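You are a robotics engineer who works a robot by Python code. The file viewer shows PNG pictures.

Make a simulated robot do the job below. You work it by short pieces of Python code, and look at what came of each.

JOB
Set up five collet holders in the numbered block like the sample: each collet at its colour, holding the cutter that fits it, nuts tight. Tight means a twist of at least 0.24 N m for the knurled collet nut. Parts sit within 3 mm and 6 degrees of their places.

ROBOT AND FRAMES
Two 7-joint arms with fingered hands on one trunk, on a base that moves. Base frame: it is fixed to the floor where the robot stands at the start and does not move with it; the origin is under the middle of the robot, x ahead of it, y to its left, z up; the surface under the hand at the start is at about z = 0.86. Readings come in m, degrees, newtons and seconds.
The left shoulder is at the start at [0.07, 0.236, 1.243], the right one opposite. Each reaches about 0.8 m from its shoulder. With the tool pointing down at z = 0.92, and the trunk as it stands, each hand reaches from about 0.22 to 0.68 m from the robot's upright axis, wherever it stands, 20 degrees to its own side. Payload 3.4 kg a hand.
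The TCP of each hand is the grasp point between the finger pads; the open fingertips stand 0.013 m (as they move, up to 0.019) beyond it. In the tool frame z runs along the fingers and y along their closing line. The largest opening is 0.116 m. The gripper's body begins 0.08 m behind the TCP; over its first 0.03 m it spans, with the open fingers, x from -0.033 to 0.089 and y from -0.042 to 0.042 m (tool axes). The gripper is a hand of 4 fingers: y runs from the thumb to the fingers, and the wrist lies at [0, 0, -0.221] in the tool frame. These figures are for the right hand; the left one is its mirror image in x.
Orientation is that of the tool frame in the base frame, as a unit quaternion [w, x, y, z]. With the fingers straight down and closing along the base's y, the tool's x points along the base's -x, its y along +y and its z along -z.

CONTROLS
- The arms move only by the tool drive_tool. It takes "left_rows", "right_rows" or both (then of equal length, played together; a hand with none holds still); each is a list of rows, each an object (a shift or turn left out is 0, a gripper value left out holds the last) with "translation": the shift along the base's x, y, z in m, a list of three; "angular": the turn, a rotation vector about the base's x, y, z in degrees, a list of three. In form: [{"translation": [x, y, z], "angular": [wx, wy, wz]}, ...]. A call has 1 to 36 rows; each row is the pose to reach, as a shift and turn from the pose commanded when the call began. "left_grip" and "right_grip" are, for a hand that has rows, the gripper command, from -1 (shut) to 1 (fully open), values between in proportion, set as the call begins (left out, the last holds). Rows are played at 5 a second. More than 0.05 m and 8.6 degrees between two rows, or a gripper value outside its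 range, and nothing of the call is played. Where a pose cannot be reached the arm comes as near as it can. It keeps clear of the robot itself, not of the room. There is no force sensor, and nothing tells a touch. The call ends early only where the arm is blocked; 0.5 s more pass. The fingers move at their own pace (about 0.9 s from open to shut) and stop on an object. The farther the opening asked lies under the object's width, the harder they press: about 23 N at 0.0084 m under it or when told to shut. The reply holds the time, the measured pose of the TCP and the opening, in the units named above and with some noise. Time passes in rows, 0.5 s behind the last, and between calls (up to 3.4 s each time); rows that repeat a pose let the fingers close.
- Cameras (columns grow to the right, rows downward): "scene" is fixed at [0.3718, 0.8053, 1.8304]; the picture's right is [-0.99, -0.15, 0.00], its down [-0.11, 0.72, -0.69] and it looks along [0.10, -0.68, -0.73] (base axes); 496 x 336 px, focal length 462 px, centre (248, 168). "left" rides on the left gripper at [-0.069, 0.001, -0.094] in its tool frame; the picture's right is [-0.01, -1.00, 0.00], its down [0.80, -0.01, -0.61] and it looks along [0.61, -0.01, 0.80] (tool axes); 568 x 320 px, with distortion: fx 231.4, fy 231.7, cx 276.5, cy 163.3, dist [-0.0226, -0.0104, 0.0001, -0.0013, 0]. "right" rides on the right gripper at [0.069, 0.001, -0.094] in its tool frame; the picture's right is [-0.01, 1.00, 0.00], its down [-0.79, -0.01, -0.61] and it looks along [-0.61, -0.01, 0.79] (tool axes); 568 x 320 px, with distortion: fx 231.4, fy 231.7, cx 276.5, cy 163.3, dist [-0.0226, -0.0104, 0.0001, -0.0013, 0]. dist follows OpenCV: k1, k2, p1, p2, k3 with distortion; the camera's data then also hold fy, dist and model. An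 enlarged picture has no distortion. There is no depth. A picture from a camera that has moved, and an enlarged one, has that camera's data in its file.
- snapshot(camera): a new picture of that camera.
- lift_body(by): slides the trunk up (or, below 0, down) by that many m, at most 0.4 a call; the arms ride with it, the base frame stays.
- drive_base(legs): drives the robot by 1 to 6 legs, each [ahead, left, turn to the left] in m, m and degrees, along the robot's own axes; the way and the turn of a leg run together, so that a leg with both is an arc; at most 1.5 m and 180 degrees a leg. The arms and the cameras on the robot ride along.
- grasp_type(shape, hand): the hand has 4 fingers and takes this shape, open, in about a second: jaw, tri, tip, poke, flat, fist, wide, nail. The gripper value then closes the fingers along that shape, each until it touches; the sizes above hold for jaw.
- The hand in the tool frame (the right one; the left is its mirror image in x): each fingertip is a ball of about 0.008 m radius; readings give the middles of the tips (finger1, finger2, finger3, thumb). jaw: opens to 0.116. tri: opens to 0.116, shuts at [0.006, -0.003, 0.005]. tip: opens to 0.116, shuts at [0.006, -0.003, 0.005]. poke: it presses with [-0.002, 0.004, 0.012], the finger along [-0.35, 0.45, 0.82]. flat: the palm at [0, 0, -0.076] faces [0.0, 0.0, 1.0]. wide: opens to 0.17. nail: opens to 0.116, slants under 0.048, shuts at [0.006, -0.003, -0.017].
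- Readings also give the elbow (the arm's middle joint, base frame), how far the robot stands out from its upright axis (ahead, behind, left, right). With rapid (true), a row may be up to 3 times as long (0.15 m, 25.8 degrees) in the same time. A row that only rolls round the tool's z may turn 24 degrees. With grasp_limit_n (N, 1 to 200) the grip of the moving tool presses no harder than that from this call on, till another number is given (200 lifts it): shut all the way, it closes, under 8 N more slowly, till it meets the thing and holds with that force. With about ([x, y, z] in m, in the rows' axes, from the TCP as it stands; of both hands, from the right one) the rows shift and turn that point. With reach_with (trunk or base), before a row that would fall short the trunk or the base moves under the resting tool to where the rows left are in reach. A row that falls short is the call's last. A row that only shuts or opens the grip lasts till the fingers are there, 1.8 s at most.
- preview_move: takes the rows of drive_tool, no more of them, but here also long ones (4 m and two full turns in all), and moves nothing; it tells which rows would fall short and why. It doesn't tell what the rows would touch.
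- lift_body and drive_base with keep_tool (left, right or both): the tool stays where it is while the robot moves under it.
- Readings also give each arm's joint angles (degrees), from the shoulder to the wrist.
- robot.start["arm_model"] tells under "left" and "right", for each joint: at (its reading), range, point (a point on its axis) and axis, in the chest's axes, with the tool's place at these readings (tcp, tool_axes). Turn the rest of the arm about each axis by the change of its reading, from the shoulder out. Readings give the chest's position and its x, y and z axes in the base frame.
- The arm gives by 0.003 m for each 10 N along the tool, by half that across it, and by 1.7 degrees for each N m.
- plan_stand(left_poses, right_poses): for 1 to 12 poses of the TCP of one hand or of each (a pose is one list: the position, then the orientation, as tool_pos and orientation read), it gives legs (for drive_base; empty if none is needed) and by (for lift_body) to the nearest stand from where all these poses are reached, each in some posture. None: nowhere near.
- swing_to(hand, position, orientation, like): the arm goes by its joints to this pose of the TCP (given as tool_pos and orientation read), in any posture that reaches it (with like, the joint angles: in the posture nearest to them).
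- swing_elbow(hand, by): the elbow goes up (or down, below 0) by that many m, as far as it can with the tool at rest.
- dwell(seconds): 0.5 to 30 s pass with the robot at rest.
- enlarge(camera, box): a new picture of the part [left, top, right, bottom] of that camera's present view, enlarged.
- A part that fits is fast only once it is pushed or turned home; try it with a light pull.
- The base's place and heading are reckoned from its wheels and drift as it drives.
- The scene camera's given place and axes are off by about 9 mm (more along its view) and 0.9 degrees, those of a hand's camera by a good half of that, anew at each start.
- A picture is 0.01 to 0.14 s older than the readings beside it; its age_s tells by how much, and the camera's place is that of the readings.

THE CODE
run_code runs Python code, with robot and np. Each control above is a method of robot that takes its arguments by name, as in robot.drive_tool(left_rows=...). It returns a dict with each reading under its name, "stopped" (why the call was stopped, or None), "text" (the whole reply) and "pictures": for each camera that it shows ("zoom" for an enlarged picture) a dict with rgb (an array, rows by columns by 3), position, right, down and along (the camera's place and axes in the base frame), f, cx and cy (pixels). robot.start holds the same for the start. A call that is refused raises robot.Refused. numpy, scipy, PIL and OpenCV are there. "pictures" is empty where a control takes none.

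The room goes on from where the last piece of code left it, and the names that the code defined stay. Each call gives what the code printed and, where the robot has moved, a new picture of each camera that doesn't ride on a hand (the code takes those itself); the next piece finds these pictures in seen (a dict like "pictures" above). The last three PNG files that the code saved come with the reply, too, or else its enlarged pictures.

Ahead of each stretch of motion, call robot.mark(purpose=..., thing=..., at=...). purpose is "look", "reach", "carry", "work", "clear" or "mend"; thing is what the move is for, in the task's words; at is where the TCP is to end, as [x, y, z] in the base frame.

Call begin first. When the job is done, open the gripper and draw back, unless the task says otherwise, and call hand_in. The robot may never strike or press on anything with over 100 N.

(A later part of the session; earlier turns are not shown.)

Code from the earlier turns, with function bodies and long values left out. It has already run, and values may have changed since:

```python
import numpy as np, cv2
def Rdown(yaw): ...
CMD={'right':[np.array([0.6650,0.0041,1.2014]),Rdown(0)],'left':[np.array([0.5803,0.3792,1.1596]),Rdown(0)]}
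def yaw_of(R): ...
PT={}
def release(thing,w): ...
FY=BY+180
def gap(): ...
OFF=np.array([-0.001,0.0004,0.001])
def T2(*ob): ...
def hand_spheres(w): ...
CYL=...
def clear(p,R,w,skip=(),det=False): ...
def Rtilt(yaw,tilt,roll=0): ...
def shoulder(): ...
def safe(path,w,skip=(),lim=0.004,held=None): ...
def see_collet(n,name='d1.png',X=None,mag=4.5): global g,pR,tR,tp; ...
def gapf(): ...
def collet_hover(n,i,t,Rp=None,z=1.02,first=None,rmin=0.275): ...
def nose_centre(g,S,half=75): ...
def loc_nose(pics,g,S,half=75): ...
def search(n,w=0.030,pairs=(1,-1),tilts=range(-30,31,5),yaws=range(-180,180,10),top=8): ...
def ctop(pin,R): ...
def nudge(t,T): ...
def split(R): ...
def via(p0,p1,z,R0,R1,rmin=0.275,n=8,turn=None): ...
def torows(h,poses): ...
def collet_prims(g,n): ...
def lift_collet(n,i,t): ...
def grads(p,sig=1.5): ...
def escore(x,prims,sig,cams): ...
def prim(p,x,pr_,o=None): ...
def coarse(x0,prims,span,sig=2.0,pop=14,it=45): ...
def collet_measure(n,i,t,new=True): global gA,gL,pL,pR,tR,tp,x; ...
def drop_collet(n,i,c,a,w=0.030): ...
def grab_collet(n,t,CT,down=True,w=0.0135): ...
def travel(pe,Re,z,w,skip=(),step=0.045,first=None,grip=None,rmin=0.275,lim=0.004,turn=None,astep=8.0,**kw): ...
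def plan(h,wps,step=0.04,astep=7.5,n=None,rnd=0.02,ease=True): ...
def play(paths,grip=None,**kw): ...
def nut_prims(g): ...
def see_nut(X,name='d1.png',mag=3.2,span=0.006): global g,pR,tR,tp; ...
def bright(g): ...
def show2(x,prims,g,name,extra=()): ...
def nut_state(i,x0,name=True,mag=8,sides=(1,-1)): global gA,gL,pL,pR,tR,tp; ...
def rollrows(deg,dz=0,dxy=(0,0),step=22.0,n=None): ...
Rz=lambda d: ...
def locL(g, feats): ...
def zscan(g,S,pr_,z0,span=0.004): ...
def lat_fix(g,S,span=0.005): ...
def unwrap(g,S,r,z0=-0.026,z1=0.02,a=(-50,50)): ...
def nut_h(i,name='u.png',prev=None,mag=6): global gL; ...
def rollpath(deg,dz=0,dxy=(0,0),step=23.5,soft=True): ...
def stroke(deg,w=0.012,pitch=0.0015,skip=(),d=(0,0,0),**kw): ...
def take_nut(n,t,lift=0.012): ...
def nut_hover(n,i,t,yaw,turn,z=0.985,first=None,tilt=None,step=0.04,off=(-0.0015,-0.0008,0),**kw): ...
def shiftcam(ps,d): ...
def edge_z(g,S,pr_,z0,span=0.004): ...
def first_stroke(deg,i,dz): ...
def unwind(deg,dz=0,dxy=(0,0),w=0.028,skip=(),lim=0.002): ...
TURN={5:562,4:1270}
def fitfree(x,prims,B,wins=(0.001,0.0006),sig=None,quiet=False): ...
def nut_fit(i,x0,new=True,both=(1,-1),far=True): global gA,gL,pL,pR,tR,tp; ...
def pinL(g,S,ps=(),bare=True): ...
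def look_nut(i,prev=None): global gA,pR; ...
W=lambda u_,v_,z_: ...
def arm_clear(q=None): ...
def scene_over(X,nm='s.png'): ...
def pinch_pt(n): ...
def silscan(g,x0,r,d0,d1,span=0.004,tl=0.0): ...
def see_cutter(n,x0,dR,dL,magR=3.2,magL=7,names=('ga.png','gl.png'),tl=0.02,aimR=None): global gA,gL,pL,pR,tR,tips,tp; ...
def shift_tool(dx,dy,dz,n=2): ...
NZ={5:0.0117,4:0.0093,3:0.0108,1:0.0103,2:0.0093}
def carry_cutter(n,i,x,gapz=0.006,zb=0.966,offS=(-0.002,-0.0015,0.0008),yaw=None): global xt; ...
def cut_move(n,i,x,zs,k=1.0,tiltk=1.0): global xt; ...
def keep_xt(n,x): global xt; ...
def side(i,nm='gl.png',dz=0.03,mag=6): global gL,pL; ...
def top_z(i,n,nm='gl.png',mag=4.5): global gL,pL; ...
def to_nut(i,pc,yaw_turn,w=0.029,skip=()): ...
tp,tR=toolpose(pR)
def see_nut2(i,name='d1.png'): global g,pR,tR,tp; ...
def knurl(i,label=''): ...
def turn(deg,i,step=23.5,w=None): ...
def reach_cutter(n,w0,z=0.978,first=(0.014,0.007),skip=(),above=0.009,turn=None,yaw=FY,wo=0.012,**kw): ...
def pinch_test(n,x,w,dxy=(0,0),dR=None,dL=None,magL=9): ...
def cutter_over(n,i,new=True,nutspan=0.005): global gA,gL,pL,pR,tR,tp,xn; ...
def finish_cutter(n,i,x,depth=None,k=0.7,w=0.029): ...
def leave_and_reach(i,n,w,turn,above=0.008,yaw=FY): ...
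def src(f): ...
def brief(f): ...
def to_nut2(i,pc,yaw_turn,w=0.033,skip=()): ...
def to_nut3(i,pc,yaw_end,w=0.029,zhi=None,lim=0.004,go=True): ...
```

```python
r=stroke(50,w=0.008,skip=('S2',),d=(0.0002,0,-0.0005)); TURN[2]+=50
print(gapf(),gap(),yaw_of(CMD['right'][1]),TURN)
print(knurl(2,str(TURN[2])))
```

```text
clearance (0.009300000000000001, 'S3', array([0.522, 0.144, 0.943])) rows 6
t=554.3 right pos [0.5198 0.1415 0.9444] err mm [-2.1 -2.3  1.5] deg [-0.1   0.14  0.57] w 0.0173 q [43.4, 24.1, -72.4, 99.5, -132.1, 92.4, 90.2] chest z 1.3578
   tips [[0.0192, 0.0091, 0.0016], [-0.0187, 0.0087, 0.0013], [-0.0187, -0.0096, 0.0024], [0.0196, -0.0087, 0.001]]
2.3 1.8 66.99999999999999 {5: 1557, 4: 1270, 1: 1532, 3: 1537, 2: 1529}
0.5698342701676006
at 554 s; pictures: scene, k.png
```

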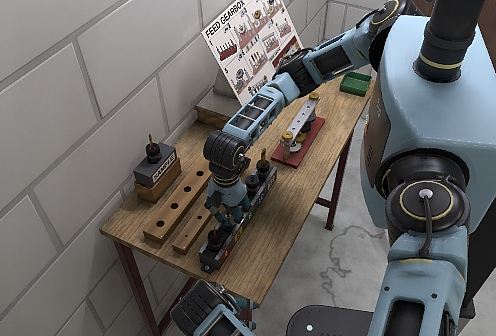

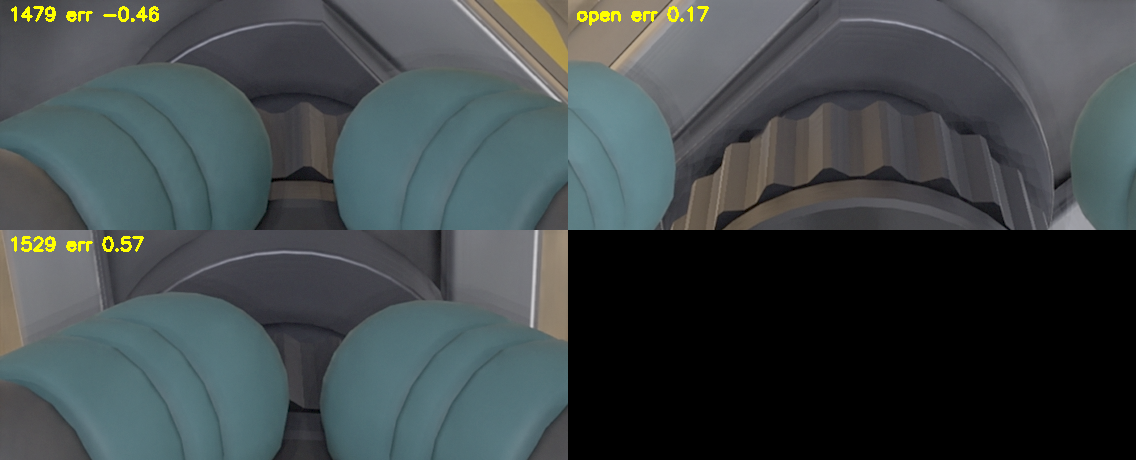

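```python
r=turn(20,2); print(gapf(),gap(),TURN,yaw_of(CMD['right'][1])); print(knurl(2,str(TURN[2])))
```

```text
t=555.0 right pos [0.5199 0.1416 0.9443] err mm [-2.  -2.2  1.5] deg [ 0.11 -0.07  1.41] w 0.0173 q [40.4, 23.3, -69.0, 99.7, -134.5, 94.0, 107.6] chest z 1.3578
   tips [[0.0192, 0.0091, 0.0016], [-0.0187, 0.0087, 0.0013], [-0.0187, -0.0096, 0.0024], [0.0196, -0.0087, 0.001]]
2.3 1.8 {5: 1557, 4: 1270, 1: 1532, 3: 1537, 2: 1549} 46.99999999999999
1.4133070934169467
at 555 s; pictures: scene, k.png
```

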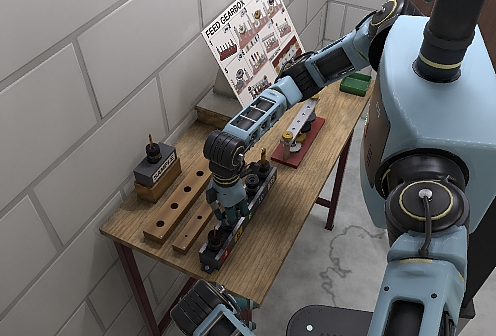

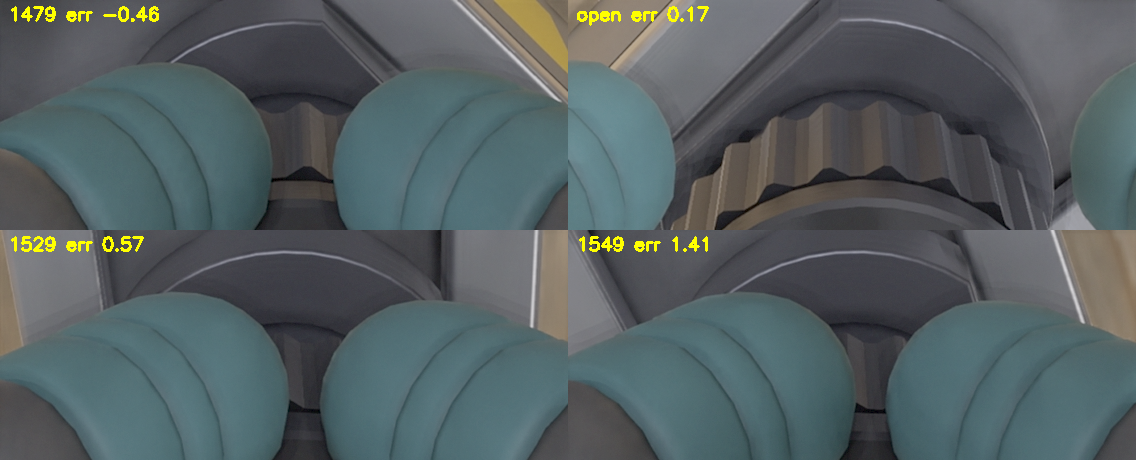

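```python
print(clear(CMD['right'][0]+OFF,CMD['right'][1],0.031,('table','S2'),True)[:3])
r=release('collet nut',0.031); print(gapf(),gap())
NZ[2]=0.008; CYL['S2']=(*CYL['S2'][:3],0.9458)
print(knurl(2,'open'))
path=leave_and_reach(2,'c10',0.031,FY-yaw_of(CMD['right'][1]))
for p,R in path: print(p.round(4),round(yaw_of(R),1))
```

```text
[('S3', 12.6), ('S1', 13.5), ('k2', 18.4)]
t=556.3 right pos [0.52   0.1421 0.9441] err mm [-1.9 -1.7  1.3] deg [0.02 0.13 0.03] w 0.0316 q [40.2, 23.1, -68.8, 99.4, -134.6, 94.3, 108.8] chest z 1.3578
   tips [[0.0185, 0.0241, 0.0058], [-0.0193, 0.0237, 0.0037], [-0.0186, -0.0254, 0.005], [0.0194, -0.0233, 0.0042]]
33.1 31.4
0.028142478988671282
[('S3', 12.7), ('S3', 12.8), ('S3', 13.4), ('k2', 18.3), ('k2', 18.3), ('k2', 18.4), ('k2', 18.7), ('k2', 22.2), ('k2', 24.3), ('k2', 17.8), ('k2', 19.9), ('k3', 27.0), ('k3', 26.3), ('k3', 34.6), ('k3', 48.6), ('k3', 65.4), ('scut', 72.2), ('scut', 49.5), ('scut', 46.8), ('scut', 42.5), ('scut', 40.1), ('crack', 35.3), ('crack', 31.5), ('crack', 30.9)]
clearance (0.0125, 'S3', array([0.522, 0.144, 0.945])) rows 24
[0.5219 0.1438 0.9468] 47.0
[0.5219 0.1438 0.9508] 47.0
[0.5219 0.1438 0.9548] 47.0
[0.5219 0.1438 0.9651] 55.3
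[0.5219 0.1438 0.9753] 63.7
[0.5219 0.1438 0.9856] 72.0
[0.5219 0.1438 0.9958] 80.4
[0.5219 0.1438 1.006 ] 88.7
[0.5247 0.1405 1.0134] 97.1
[0.5343 0.1291 1.0137] 105.4
[0.5443 0.1174 1.0137] 113.8
[0.5543 0.1056 1.0137] 122.1
[0.5642 0.0939 1.0137] 130.5
[0.5742 0.0821 1.0137] 138.8
[0.5842 0.0704 1.0137] 147.2
[0.5941 0.0587 1.0137] 155.5
[0.601  0.0505 1.0031] 161.3
[0.6011 0.0505 0.9684] 161.3
[0.6011 0.0505 0.9627] 161.3
[0.6011 0.0505 0.9513] 161.3
[0.6011 0.0505 0.9398] 161.3
[0.6011 0.0505 0.9311] 161.3
[0.6011 0.0505 0.9273] 161.3
[0.6011 0.0505 0.9267] 161.3
at 556 s; pictures: scene, k.png
```

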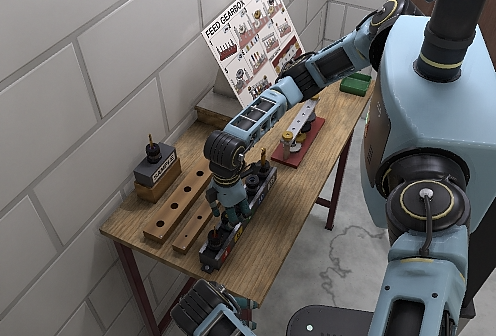

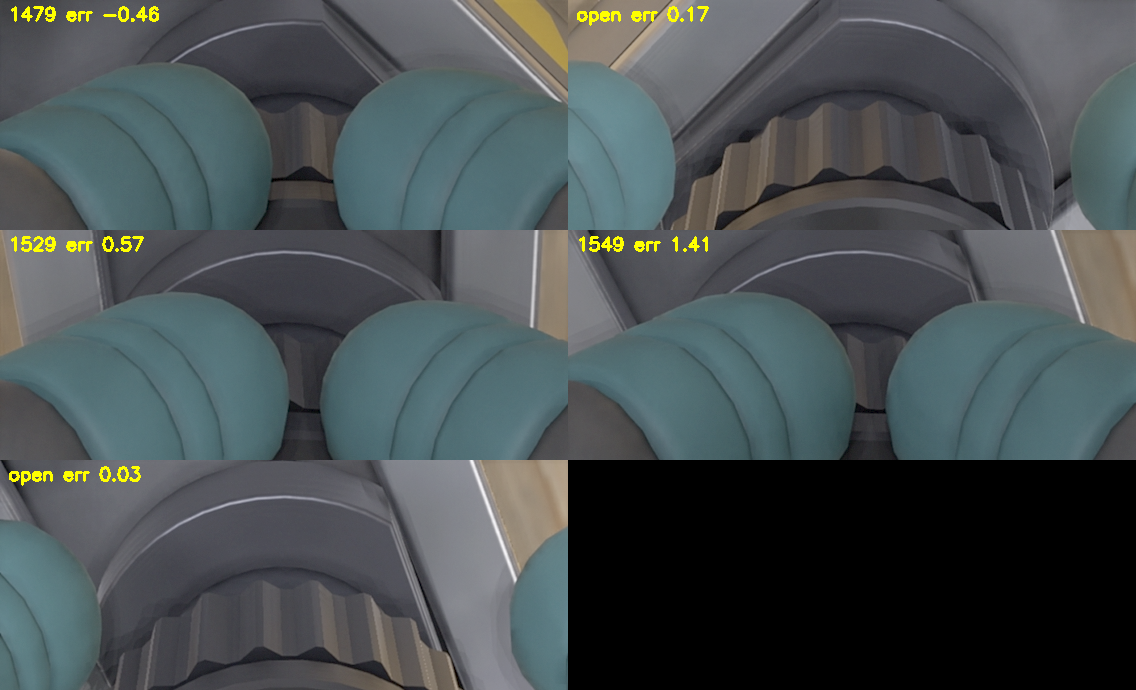

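```python
r=play({'right':path})
x,t=see_cutter('c10',np.r_[PT['c10'],0,0],(0.034,0.056),(0.034,0.046),magL=7)
print(x,t)
```

```text
t=561.6 right pos [0.5995 0.0478 0.9276] err mm [-1.6 -2.7  0.9] deg [-0.11  0.02 -0.07] w 0.0316 q [54.5, 33.8, -79.1, 86.8, -118.7, 78.9, -18.4] chest z 1.3573
   tips [[0.0193, 0.023, 0.0046], [-0.0193, 0.0237, 0.0037], [-0.0187, -0.0252, 0.0048], [0.0194, -0.0233, 0.0042]]
right offset 0.8 slope deg 0.0
left offset -2.4 slope deg -1.1
k [ 0.13 -0.1  -0.22 -0.1 ] res [(0.03, 20), (0.01, 20), (0.02, 20), (0.02, 20)]
axis at pinch, in tool [-20.38   0.79   5.04] depth 25.4 tilt [-1.5  0.3] seen-cmd [-1.7 -2.4 -0.7]
[ 0.5791  0.054   0.9464 -0.0258  0.0049] [-0.0204  0.0008  0.005 ]
at 562 s; pictures: scene, ga.png, gl.png
```

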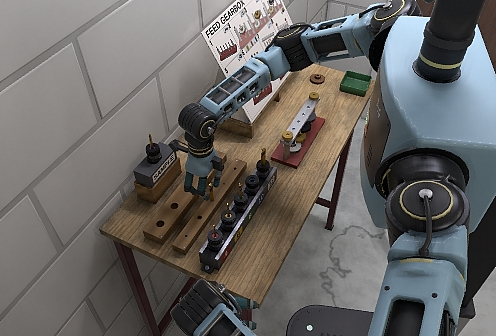

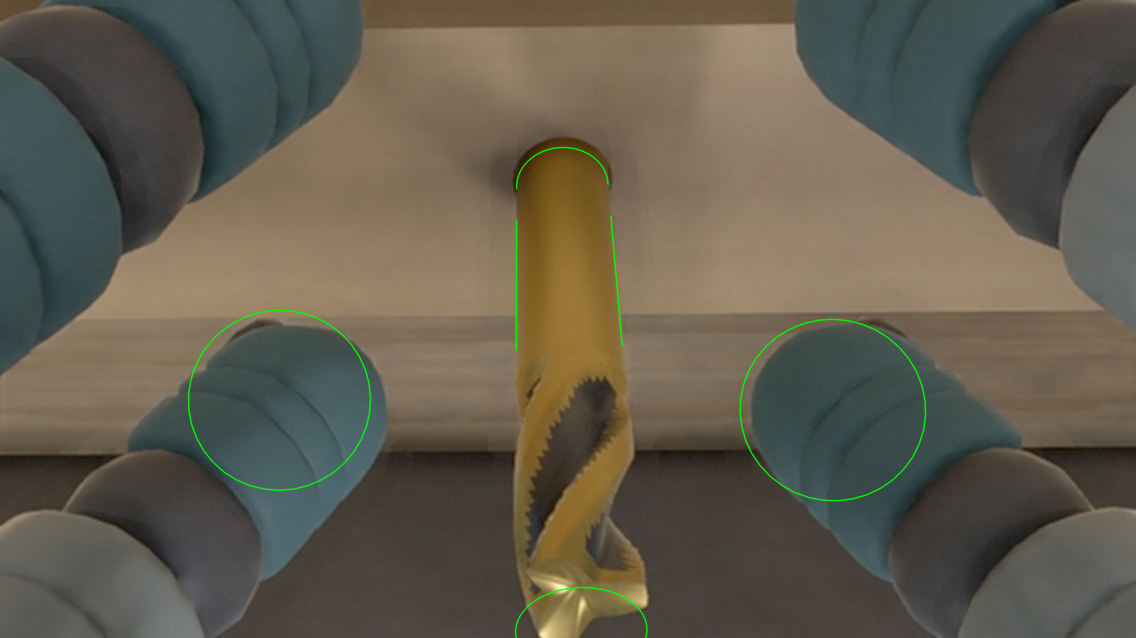

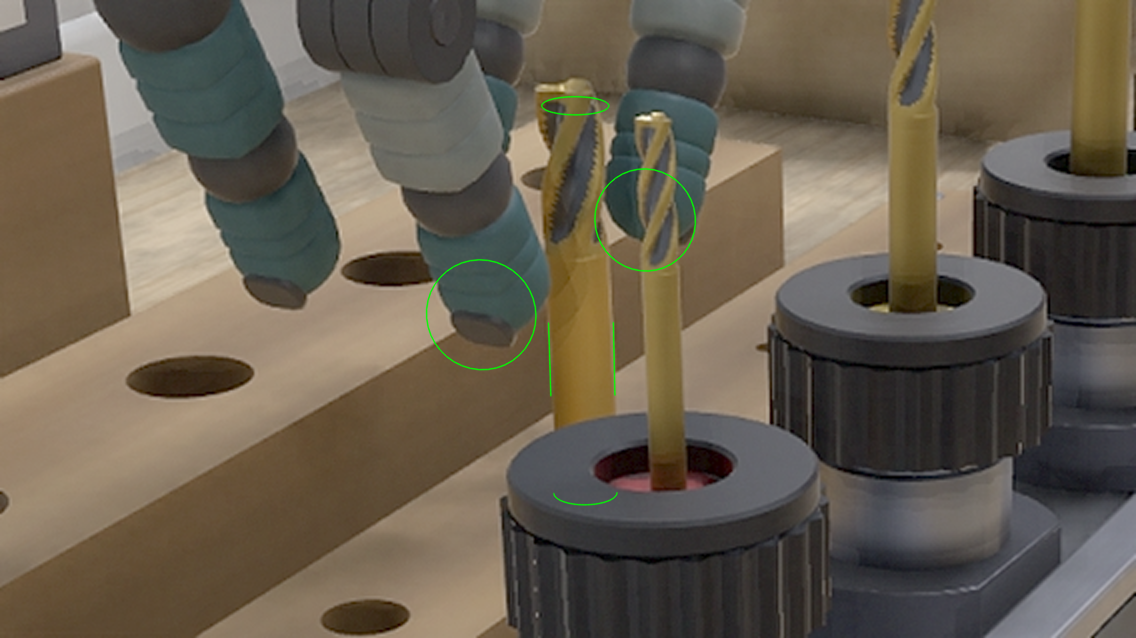

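```python
robot.mark(purpose='reach',thing='10 mm cutter',at=(CMD['right'][0]+[0,0,-0.006]).tolist())
shift_tool(0,0.1,-6.0)
x[3:]=0; x[0]+=0.0008
x,t=see_cutter('c10',x,(0.036,0.058),(0.038,0.050),magL=8)
print(x,t)
```

```text
t=562.4 right pos [0.6    0.0483 0.9205] err mm [-1.  -2.1 -0.2] deg [-0.11  0.02 -0.07] w 0.0316 q [54.1, 33.4, -79.4, 85.8, -119.0, 78.2, -18.7] chest z 1.3574
   tips [[0.0193, 0.023, 0.0046], [-0.0193, 0.0237, 0.0037], [-0.0187, -0.0252, 0.0048], [0.0194, -0.0233, 0.0042]]
right offset 0.2 slope deg -0.3
left offset 0.2 slope deg -1.1
k [ 0.27 -0.04  0.06 -0.05] res [(-0.09, 20), (-0.1, 20), (-0.01, 18), (-0.03, 20)]
axis at pinch, in tool [-18.71   0.45   4.99] depth 29.7 tilt [-1.3  0.6] seen-cmd [-3.  -2.1  0.9]
[ 0.5795  0.0542  0.9464 -0.022   0.0112] [-0.0187  0.0005  0.005 ]
at 562 s; pictures: scene, ga.png, gl.png
```

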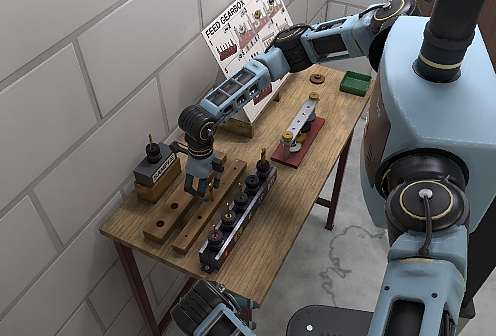

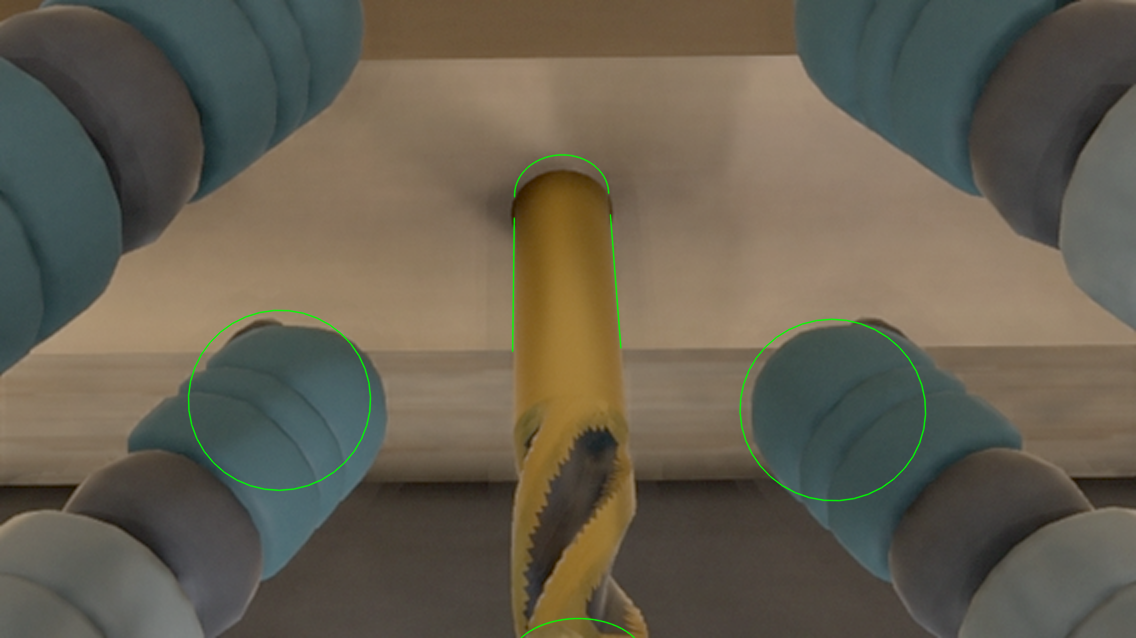

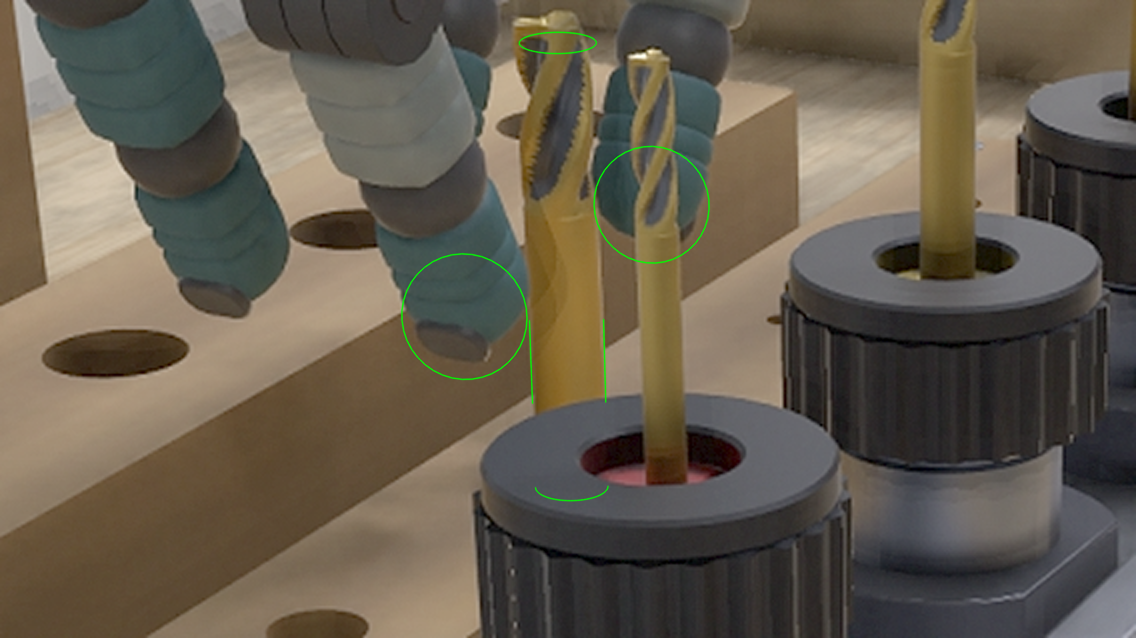

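```python
robot.mark(purpose='reach',thing='10 mm cutter',at=CMD['right'][0].tolist())
x,t=pinch_test('c10',x,0.0035,dR=(0.041,0.066),dL=(0.044,0.062),magL=8)
print(x,t)
```

```text
t=564.5 right pos [0.6    0.0482 0.9202] err mm [-1.  -2.2 -0.5] deg [-0.11  0.02 -0.07] w 0.0084 q [54.1, 33.5, -79.4, 85.8, -119.0, 78.1, -18.7] chest z 1.3573
   tips [[0.0192, 0.0032, 0.0022], [-0.0194, 0.0096, 0.0037], [-0.0191, -0.0091, 0.0045], [0.0194, -0.008, 0.0015]]
2.7 -4.8
t=566.2 right pos [0.6006 0.0485 0.9334] err mm [-0.4 -1.9  0.7] deg [-0.11  0.02 -0.07] w 0.0088 q [55.0, 34.0, -78.9, 87.3, -118.4, 79.6, -18.2] chest z 1.3573
   tips [[0.0192, 0.0032, 0.0022], [-0.0194, 0.0096, 0.0037], [-0.0191, -0.0091, 0.0045], [0.0194, -0.008, 0.0015]]
2.7 -4.8
right offset -1.6 slope deg 0.3
left offset -0.0 slope deg 0.6
k [ 0.21  0.02  0.13 -0.06] res [(0.02, 20), (0.01, 20), (0.02, 18), (0.02, 20)]
axis at pinch, in tool [-20.5    0.94   5.02] depth 32.0 tilt [-0.4  0.1] seen-cmd [-1.1 -0.6 -1.3]
[ 0.5799  0.0556  0.9584 -0.0078  0.0016] [-0.0205  0.0009  0.005 ]
at 566 s; pictures: scene, ga.png, gl.png
```

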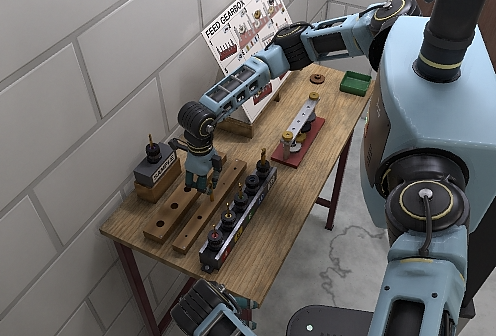

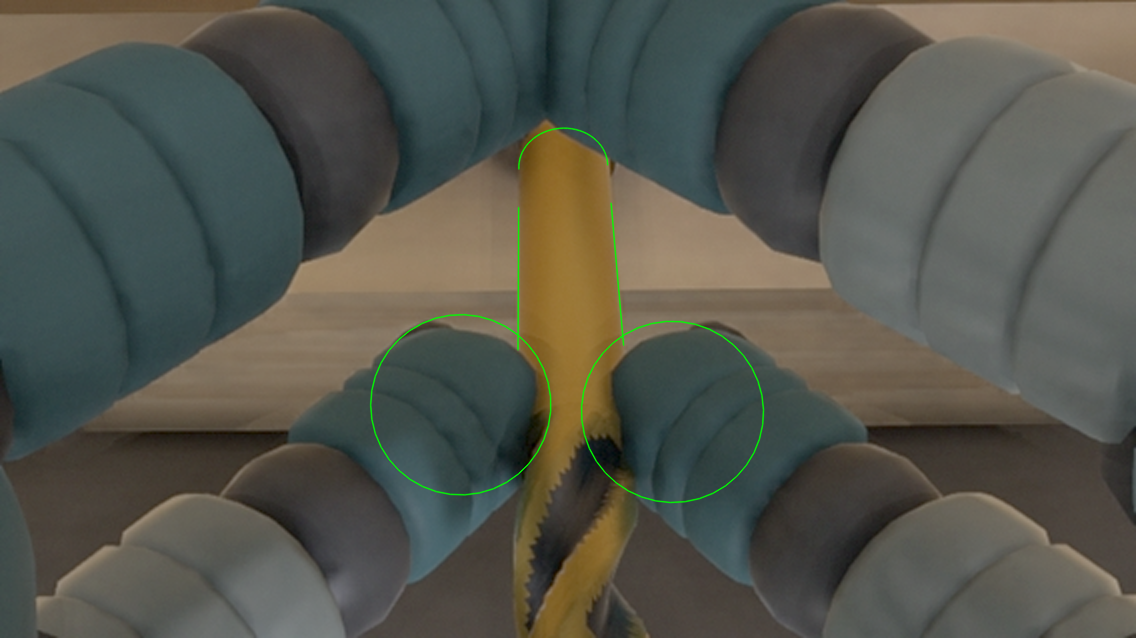

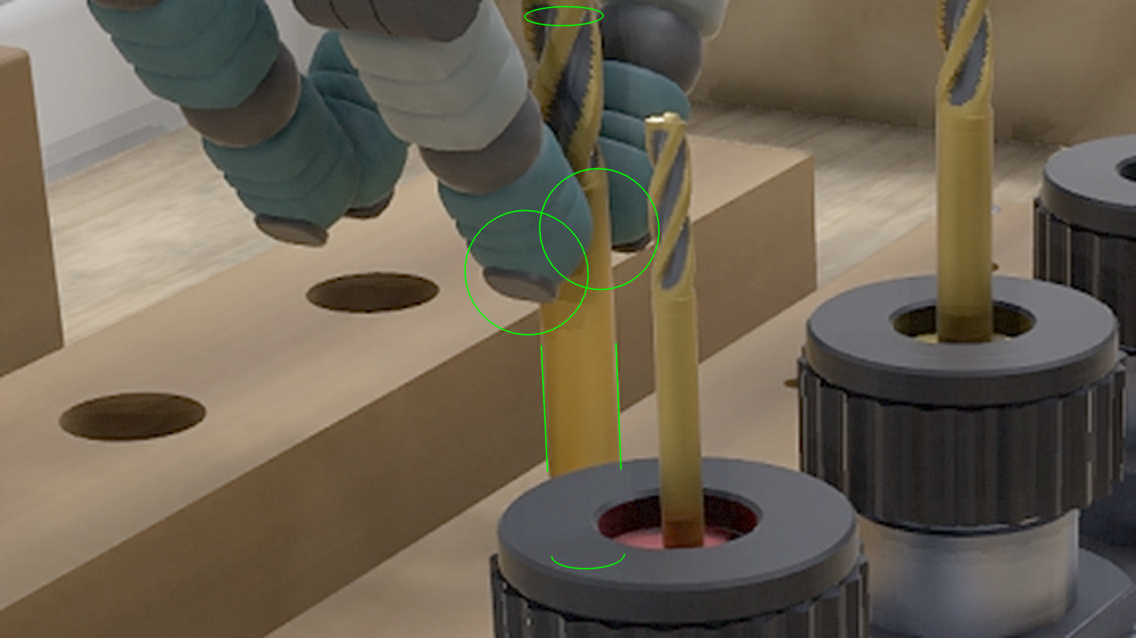

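```python
top=tp+tR@np.array([-0.0185,0.0007,0.005-0.031])
x=np.r_[top,0,0]; print(x)
carry_cutter('c10',4,x,gapz=0.0045,offS=(0.0005,-0.0018,0.0005))
print(gapf(),gap())
NPR=[('arc',0.0004,0.0169,122,152),('arc',0.0004,0.0169,208,238)]; VISR=0.018
x=cutter_over('c10',4)
```

```text
[0.5822 0.055  0.9574 0.     0.    ]
clearance (0.0318, 'k5', array([0.498, 0.018, 1.007])) rows 12
t=569.1 right pos [0.4963 0.0154 1.0078] err mm [-1.5 -2.2  0.7] deg [ 0.   -0.   -0.07] w 0.0088 q [53.6, 55.0, -76.0, 123.0, -115.9, 87.3, -5.2] chest z 1.3574
   tips [[0.0192, 0.0032, 0.0022], [-0.0194, 0.0096, 0.0037], [-0.0191, -0.0091, 0.0045], [0.0194, -0.008, 0.0015]]
2.7 -4.8
k [ 0.09 -0.27] res [(-0.01, 4), (-0.0, 8)]
k [-0.09  0.02] res [(0.08, 44), (-0.08, 32), (-0.04, 28), (0.01, 10), (0.07, 10), (-0.02, 20), (0.07, 20)]
shifts R [ 0.1 -1.3  0. ] L [-2.1 -0.   2. ]
k [-1.08  0.25 -0.79  0.06] res [(-0.23, 20), (-0.15, 20), (-0.16, 20), (-0.01, 18)]
bottom-rim [-2.99  0.48 13.3 ] axis at mouth [-2.95  0.53] tilt [-0.23 -0.31] pinch in tool [-18.5   1.    5.5] seen-cmd [-2.5 -1.5 -0. ]
at 569 s; pictures: scene, ga.png, gl.png
```

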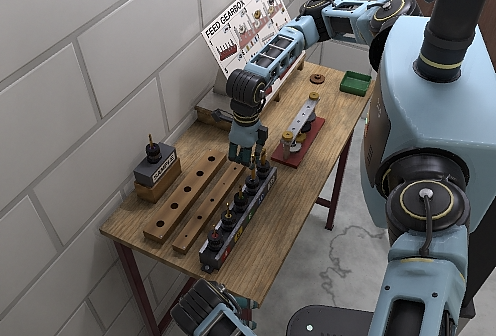

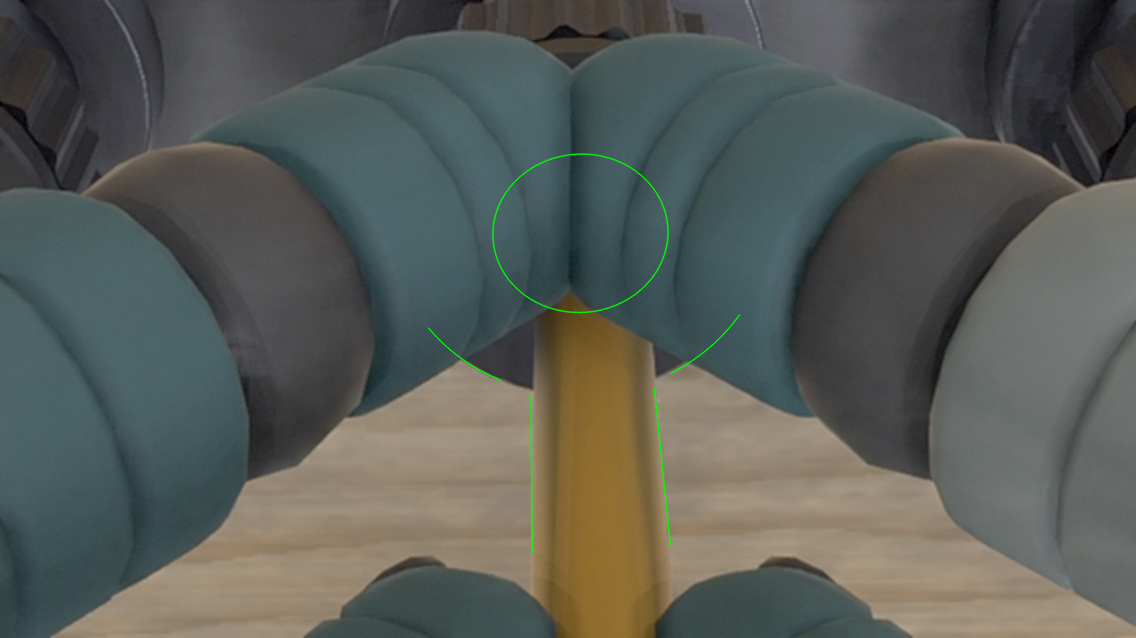

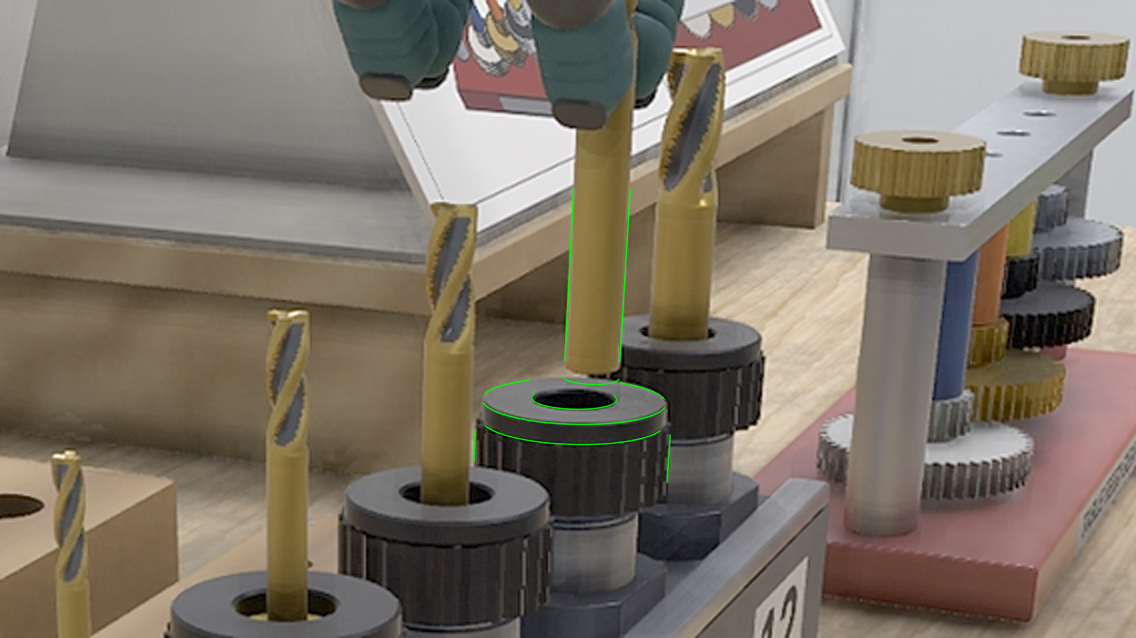

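```python
robot.mark(purpose='carry',thing='10 mm cutter',at=(CMD['right'][0]+[0.0028,-0.0005,-0.0085]).tolist())
x[2]+=0.0016
keep_xt('c10',x)
cut_move('c10',4,x,(0.014,0.0098,0.0064),k=0.9,tiltk=0.3)
NPR=[('arc',0.0004,0.0169,120,153),('arc',0.0004,0.0169,207,240)]; VISR=0.014
x=cutter_over('c10',4)
```

```text
t=570.0 right pos [0.4982 0.016  1.0001] err mm [-2.3 -1.3  1.6] deg [ 0.09 -0.07 -0.07] w 0.0088 q [53.1, 54.2, -76.5, 121.6, -116.8, 86.4, -5.6] chest z 1.3574
   tips [[0.0192, 0.0032, 0.0022], [-0.0194, 0.0096, 0.0037], [-0.0191, -0.0091, 0.0045], [0.0194, -0.008, 0.0015]]
k [-0.03 -0.17] res [(0.0, 8), (-0.0, 6)]
k [ 0.2  -0.06] res [(0.07, 42), (-0.12, 27), (-0.03, 25), (0.03, 10), (0.08, 10), (-0.11, 19), (-0.01, 20)]
shifts R [-1.  -1.7  0. ] L [-2.2 -0.   1.9]
k [-1.17  0.49 -1.    0.41] res [(-0.08, 20), (-0.05, 20), (-0.06, 20), (-0.01, 15)]
bottom-rim [-0.61  0.89  7.05] axis at mouth [-0.68  0.89] tilt [ 1.33 -0.09] pinch in tool [-17.5   0.8   3.9] seen-cmd [-2.4 -0.5  0.6]
at 570 s; pictures: scene, ga.png, gl.png
```

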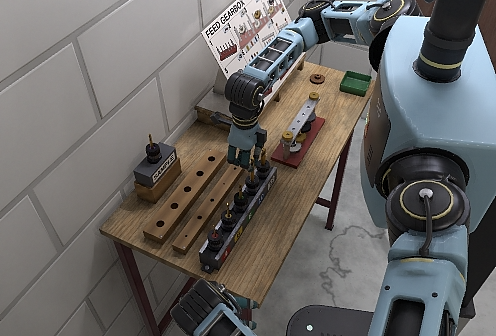

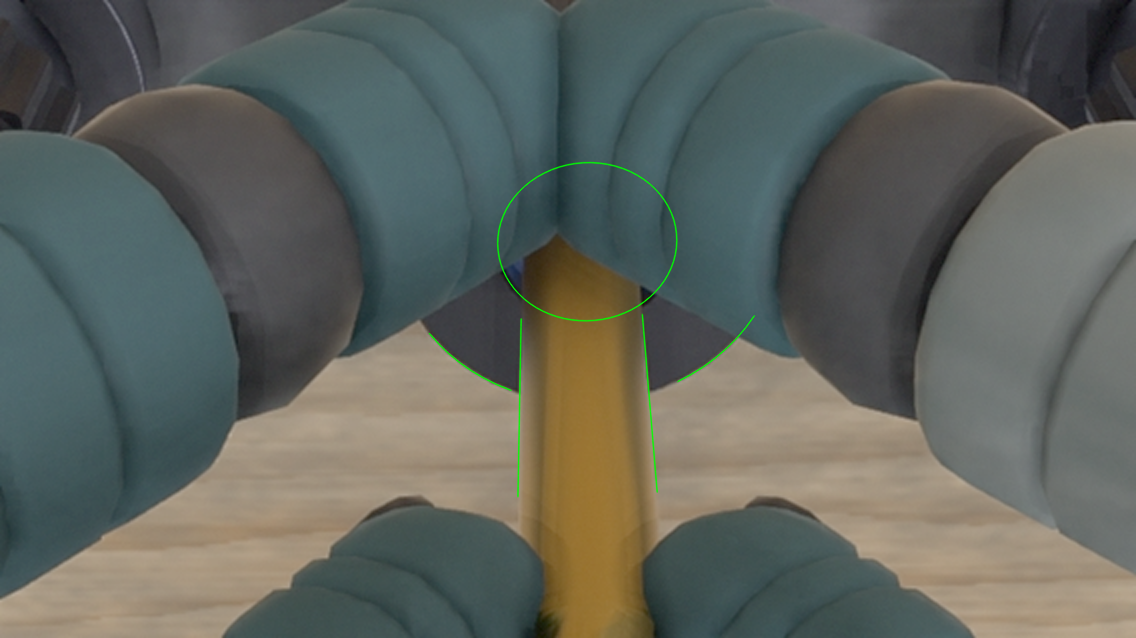

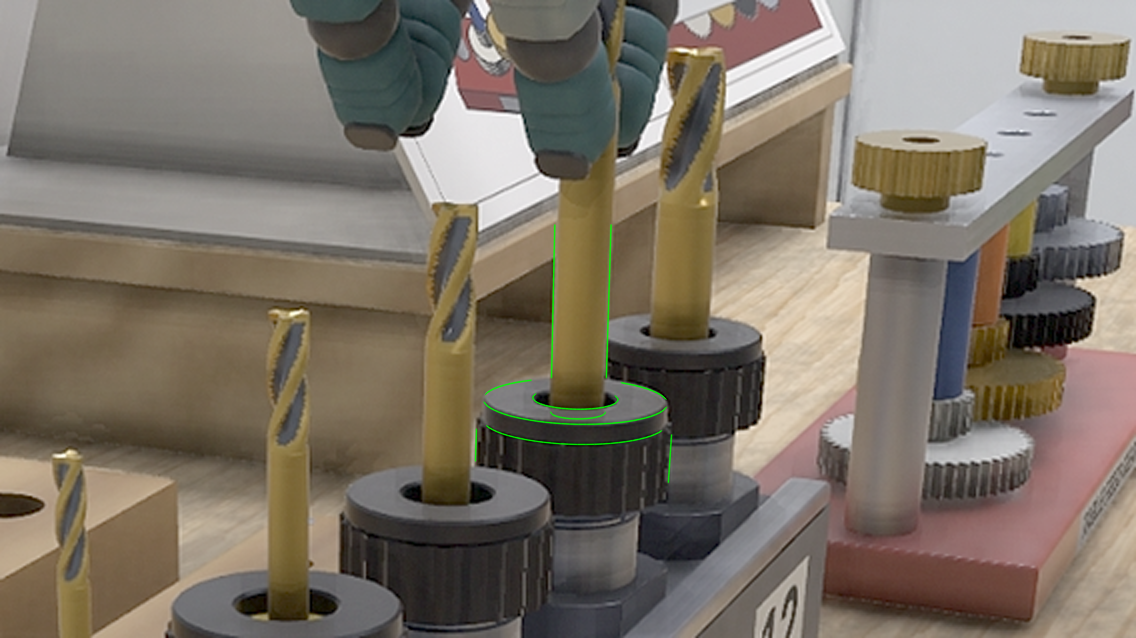

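```python
robot.mark(purpose='carry',thing='10 mm cutter',at=(CMD['right'][0]+[0.0004,-0.0007,-0.007]).tolist())
x[3]=0.005; x[0]-=0.0013
keep_xt('c10',x)
p0,R0=CMD['right']; d=np.array([0.0004,-0.0007,0])
r=play({'right':[(p0+d+[0,0,-z],R0) for z in (0.0012,0.003,0.005,0.007)]})
VISR=0.012
x=cutter_over('c10',4)
```

```text
t=571.2 right pos [0.4985 0.0146 0.993 ] err mm [-2.4 -2.   1.5] deg [-0.02 -0.05 -0.07] w 0.0088 q [52.5, 54.1, -76.9, 120.8, -117.5, 85.6, -6.0] chest z 1.3573
   tips [[0.0192, 0.0032, 0.0022], [-0.0194, 0.0096, 0.0037], [-0.0191, -0.0091, 0.0045], [0.0194, -0.008, 0.0015]]
k [-0.06 -0.1 ] res [(0.01, 8), (0.01, 8)]
k [ 0.2  -0.06] res [(0.06, 43), (-0.07, 28), (-0.03, 26), (0.0, 10), (0.1, 10), (-0.11, 19), (-0.02, 20)]
shifts R [-1.1 -1.1  0. ] L [-2.2 -0.   1.9]
k [-2.25  0.11 -1.96  0.03] res [(-0.02, 20), (-0.03, 20), (0.08, 20), (0.05, 17)]
bottom-rim [-0.32  0.08  1.16] axis at mouth [-0.23  0.06] tilt [ 1.69 -0.45] pinch in tool [-18.1   0.8   3.9] seen-cmd [-1.7 -1.1  1.7]
at 571 s; pictures: scene, ga.png, gl.png
```

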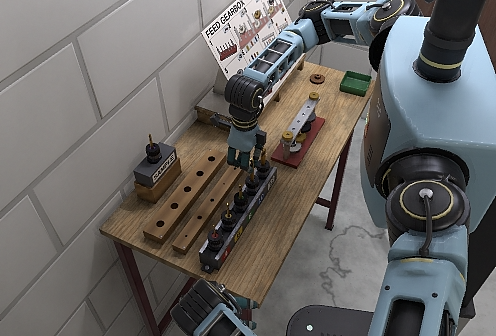

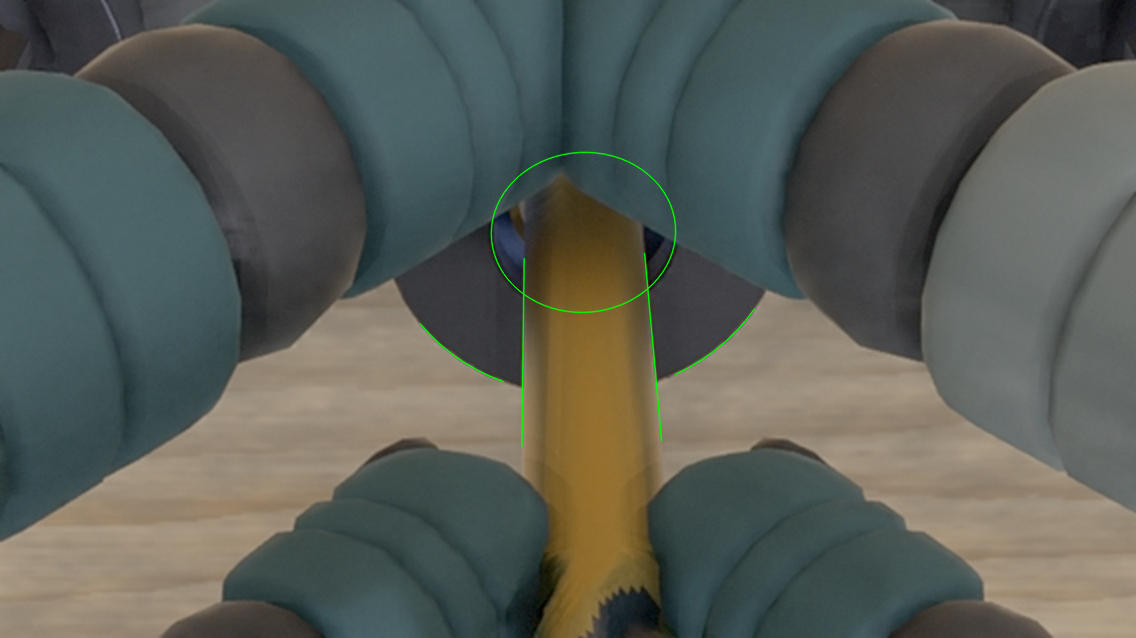

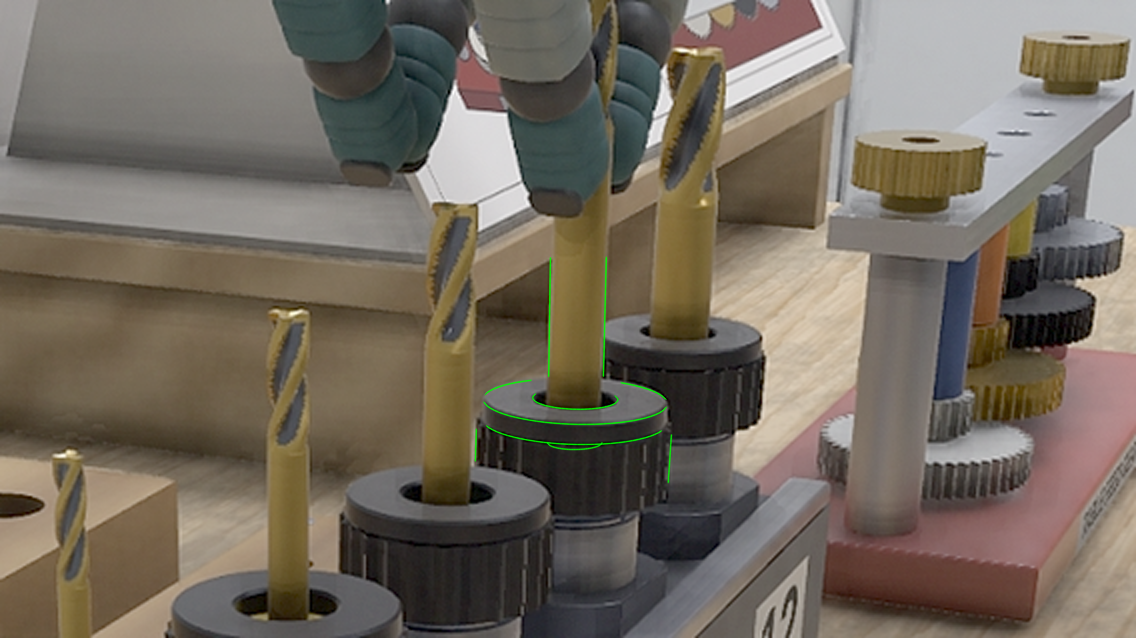

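```python
OFF[:]=[-0.0015,-0.0015,0.001]
p0,R0=CMD['right']; print(p0,OFF)
pe=p0+[-0.0008,0.0002,-0.0225]
for w in (0.004,0.02,0.025,0.029): print(w,clear(pe+OFF,R0,w,('table','S4'),True)[:3])
pc=np.array([0.4815,0.0218,0.9450])
for z in (0.985,0.978,0.972,0.965,0.958,0.951,0.945):
    print(z,[(yw,clear(np.r_[pc[:2],z]+OFF,Rdown(yw),0.029,('table','S4'),True)[0][1]) for yw in (161,150,140,130,125,118,110,70,35,25,18,10,0)])
print([(yw,clear(pc+OFF,Rdown(yw),0.008,('table','S4'),True)[0]) for yw in (161,150,140,130,125,118,110,70,35,25,18,10,0,-10,-20)])
```

```text
[0.5009 0.0166 0.9915] [-0.0015 -0.0015  0.001 ]
0.004 [('k5', 9.7), ('k3', 15.7), ('S3', 32.0)]
0.02 [('k5', 6.4), ('k3', 11.5), ('S3', 25.5)]
0.025 [('k5', 5.7), ('k3', 10.4), ('S3', 23.5)]
0.029 [('k5', 5.2), ('k3', 9.5), ('S3', 22.0)]
0.985 [(161, 17.2), (150, 11.3), (140, 8.2), (130, 8.2), (125, 9.4), (118, 12.3), (110, 16.7), (70, 34.7), (35, 17.4), (25, 12.0), (18, 9.3), (10, 7.8), (0, 9.0)]
0.978 [(161, 13.9), (150, 7.8), (140, 5.2), (130, 6.0), (125, 7.4), (118, 10.5), (110, 15.2), (70, 33.7), (35, 16.2), (25, 10.2), (18, 7.2), (10, 5.4), (0, 5.8)]
0.972 [(161, 11.8), (150, 4.9), (140, 1.6), (130, 2.8), (125, 5.0), (118, 9.2), (110, 14.9), (70, 29.9), (35, 16.0), (25, 8.8), (18, 4.7), (10, 1.9), (0, 2.3)]
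0.965 [(161, 8.5), (150, 1.4), (140, -1.1), (130, 1.2), (125, 4.0), (118, 8.4), (110, 14.3), (70, 26.2), (35, 14.9), (25, 8.0), (18, 3.6), (10, -0.2), (0, -0.8)]
0.958 [(161, 6.7), (150, -1.6), (140, -5.1), (130, -1.8), (125, 1.7), (118, 7.3), (110, 10.7), (70, 23.8), (35, 11.0), (25, 6.8), (18, 1.3), (10, -3.6), (0, -4.6)]
0.951 [(161, 6.7), (150, -1.6), (140, -5.2), (130, -1.8), (125, 1.6), (118, 7.1), (110, 8.7), (70, 22.7), (35, 9.1), (25, 6.8), (18, 1.2), (10, -3.7), (0, -4.7)]
0.945 [(161, 6.7), (150, -1.6), (140, -5.2), (130, -1.8), (125, 1.6), (118, 5.2), (110, 7.2), (70, 20.8), (35, 7.6), (25, 5.0), (18, 1.2), (10, -3.7), (0, -4.7)]
[(161, ('k5', 10.1)), (150, ('k5', 2.9)), (140, ('k5', -0.6)), (130, ('k5', 0.7)), (125, ('k5', 3.0)), (118, ('k5', 7.4)), (110, ('S5', 11.0)), (70, ('S5', 19.3)), (35, ('S5', 11.2)), (25, ('k5', 7.0)), (18, ('k5', 2.7)), (10, ('k5', -0.3)), (0, ('k5', 0.1)), (-10, ('k5', 5.0)), (-20, ('k5', 9.4))]
at 571 s; pictures: none, as the robot has not moved
```

```python
pe2=PT['S4']-R0@np.array([-0.0185,0.0007,0]); pe2[2]=0.9705
print(pe2,pe+OFF,clear(pe2,R0,0.027,('table','S4'),True)[:2])
robot.mark(purpose='carry',thing='10 mm cutter',at=(CMD['right'][0]+[0,0,-0.0225]).tolist())
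finish_cutter('c10',4,x,depth=0.0225,k=0.6,w=0.029)
print(CMD['right'][0])
```

```text
[0.4984 0.0156 0.9705] [0.4986 0.0153 0.97  ] [('k5', 6.0), ('k3', 9.9)]
shift [-0.7041  0.19  ] down 0.0225
t=572.7 right pos [0.4988 0.0132 0.9697] err mm [-1.4 -3.6  0.7] deg [ 0.09 -0.07 -0.07] w 0.0088 q [50.6, 53.2, -78.4, 118.2, -120.1, 82.8, -6.8] chest z 1.3573
   tips [[0.0192, 0.0032, 0.0022], [-0.0194, 0.0096, 0.0037], [-0.0191, -0.0091, 0.0045], [0.0194, -0.008, 0.0015]]
t=573.6 right pos [0.4988 0.0131 0.9699] err mm [-1.4 -3.7  0.9] deg [ 0.09 -0.07 -0.07] w 0.0301 q [50.6, 53.2, -78.4, 118.2, -120.1, 82.8, -6.8] chest z 1.3574
   tips [[0.0192, 0.0224, 0.004], [-0.0183, 0.0234, 0.0048], [-0.0195, -0.0228, 0.0046], [0.0194, -0.0222, 0.0044]]
30.2 28.6
[0.5002 0.0168 0.969 ]
at 574 s; pictures: scene, ga.png, gl.png
```

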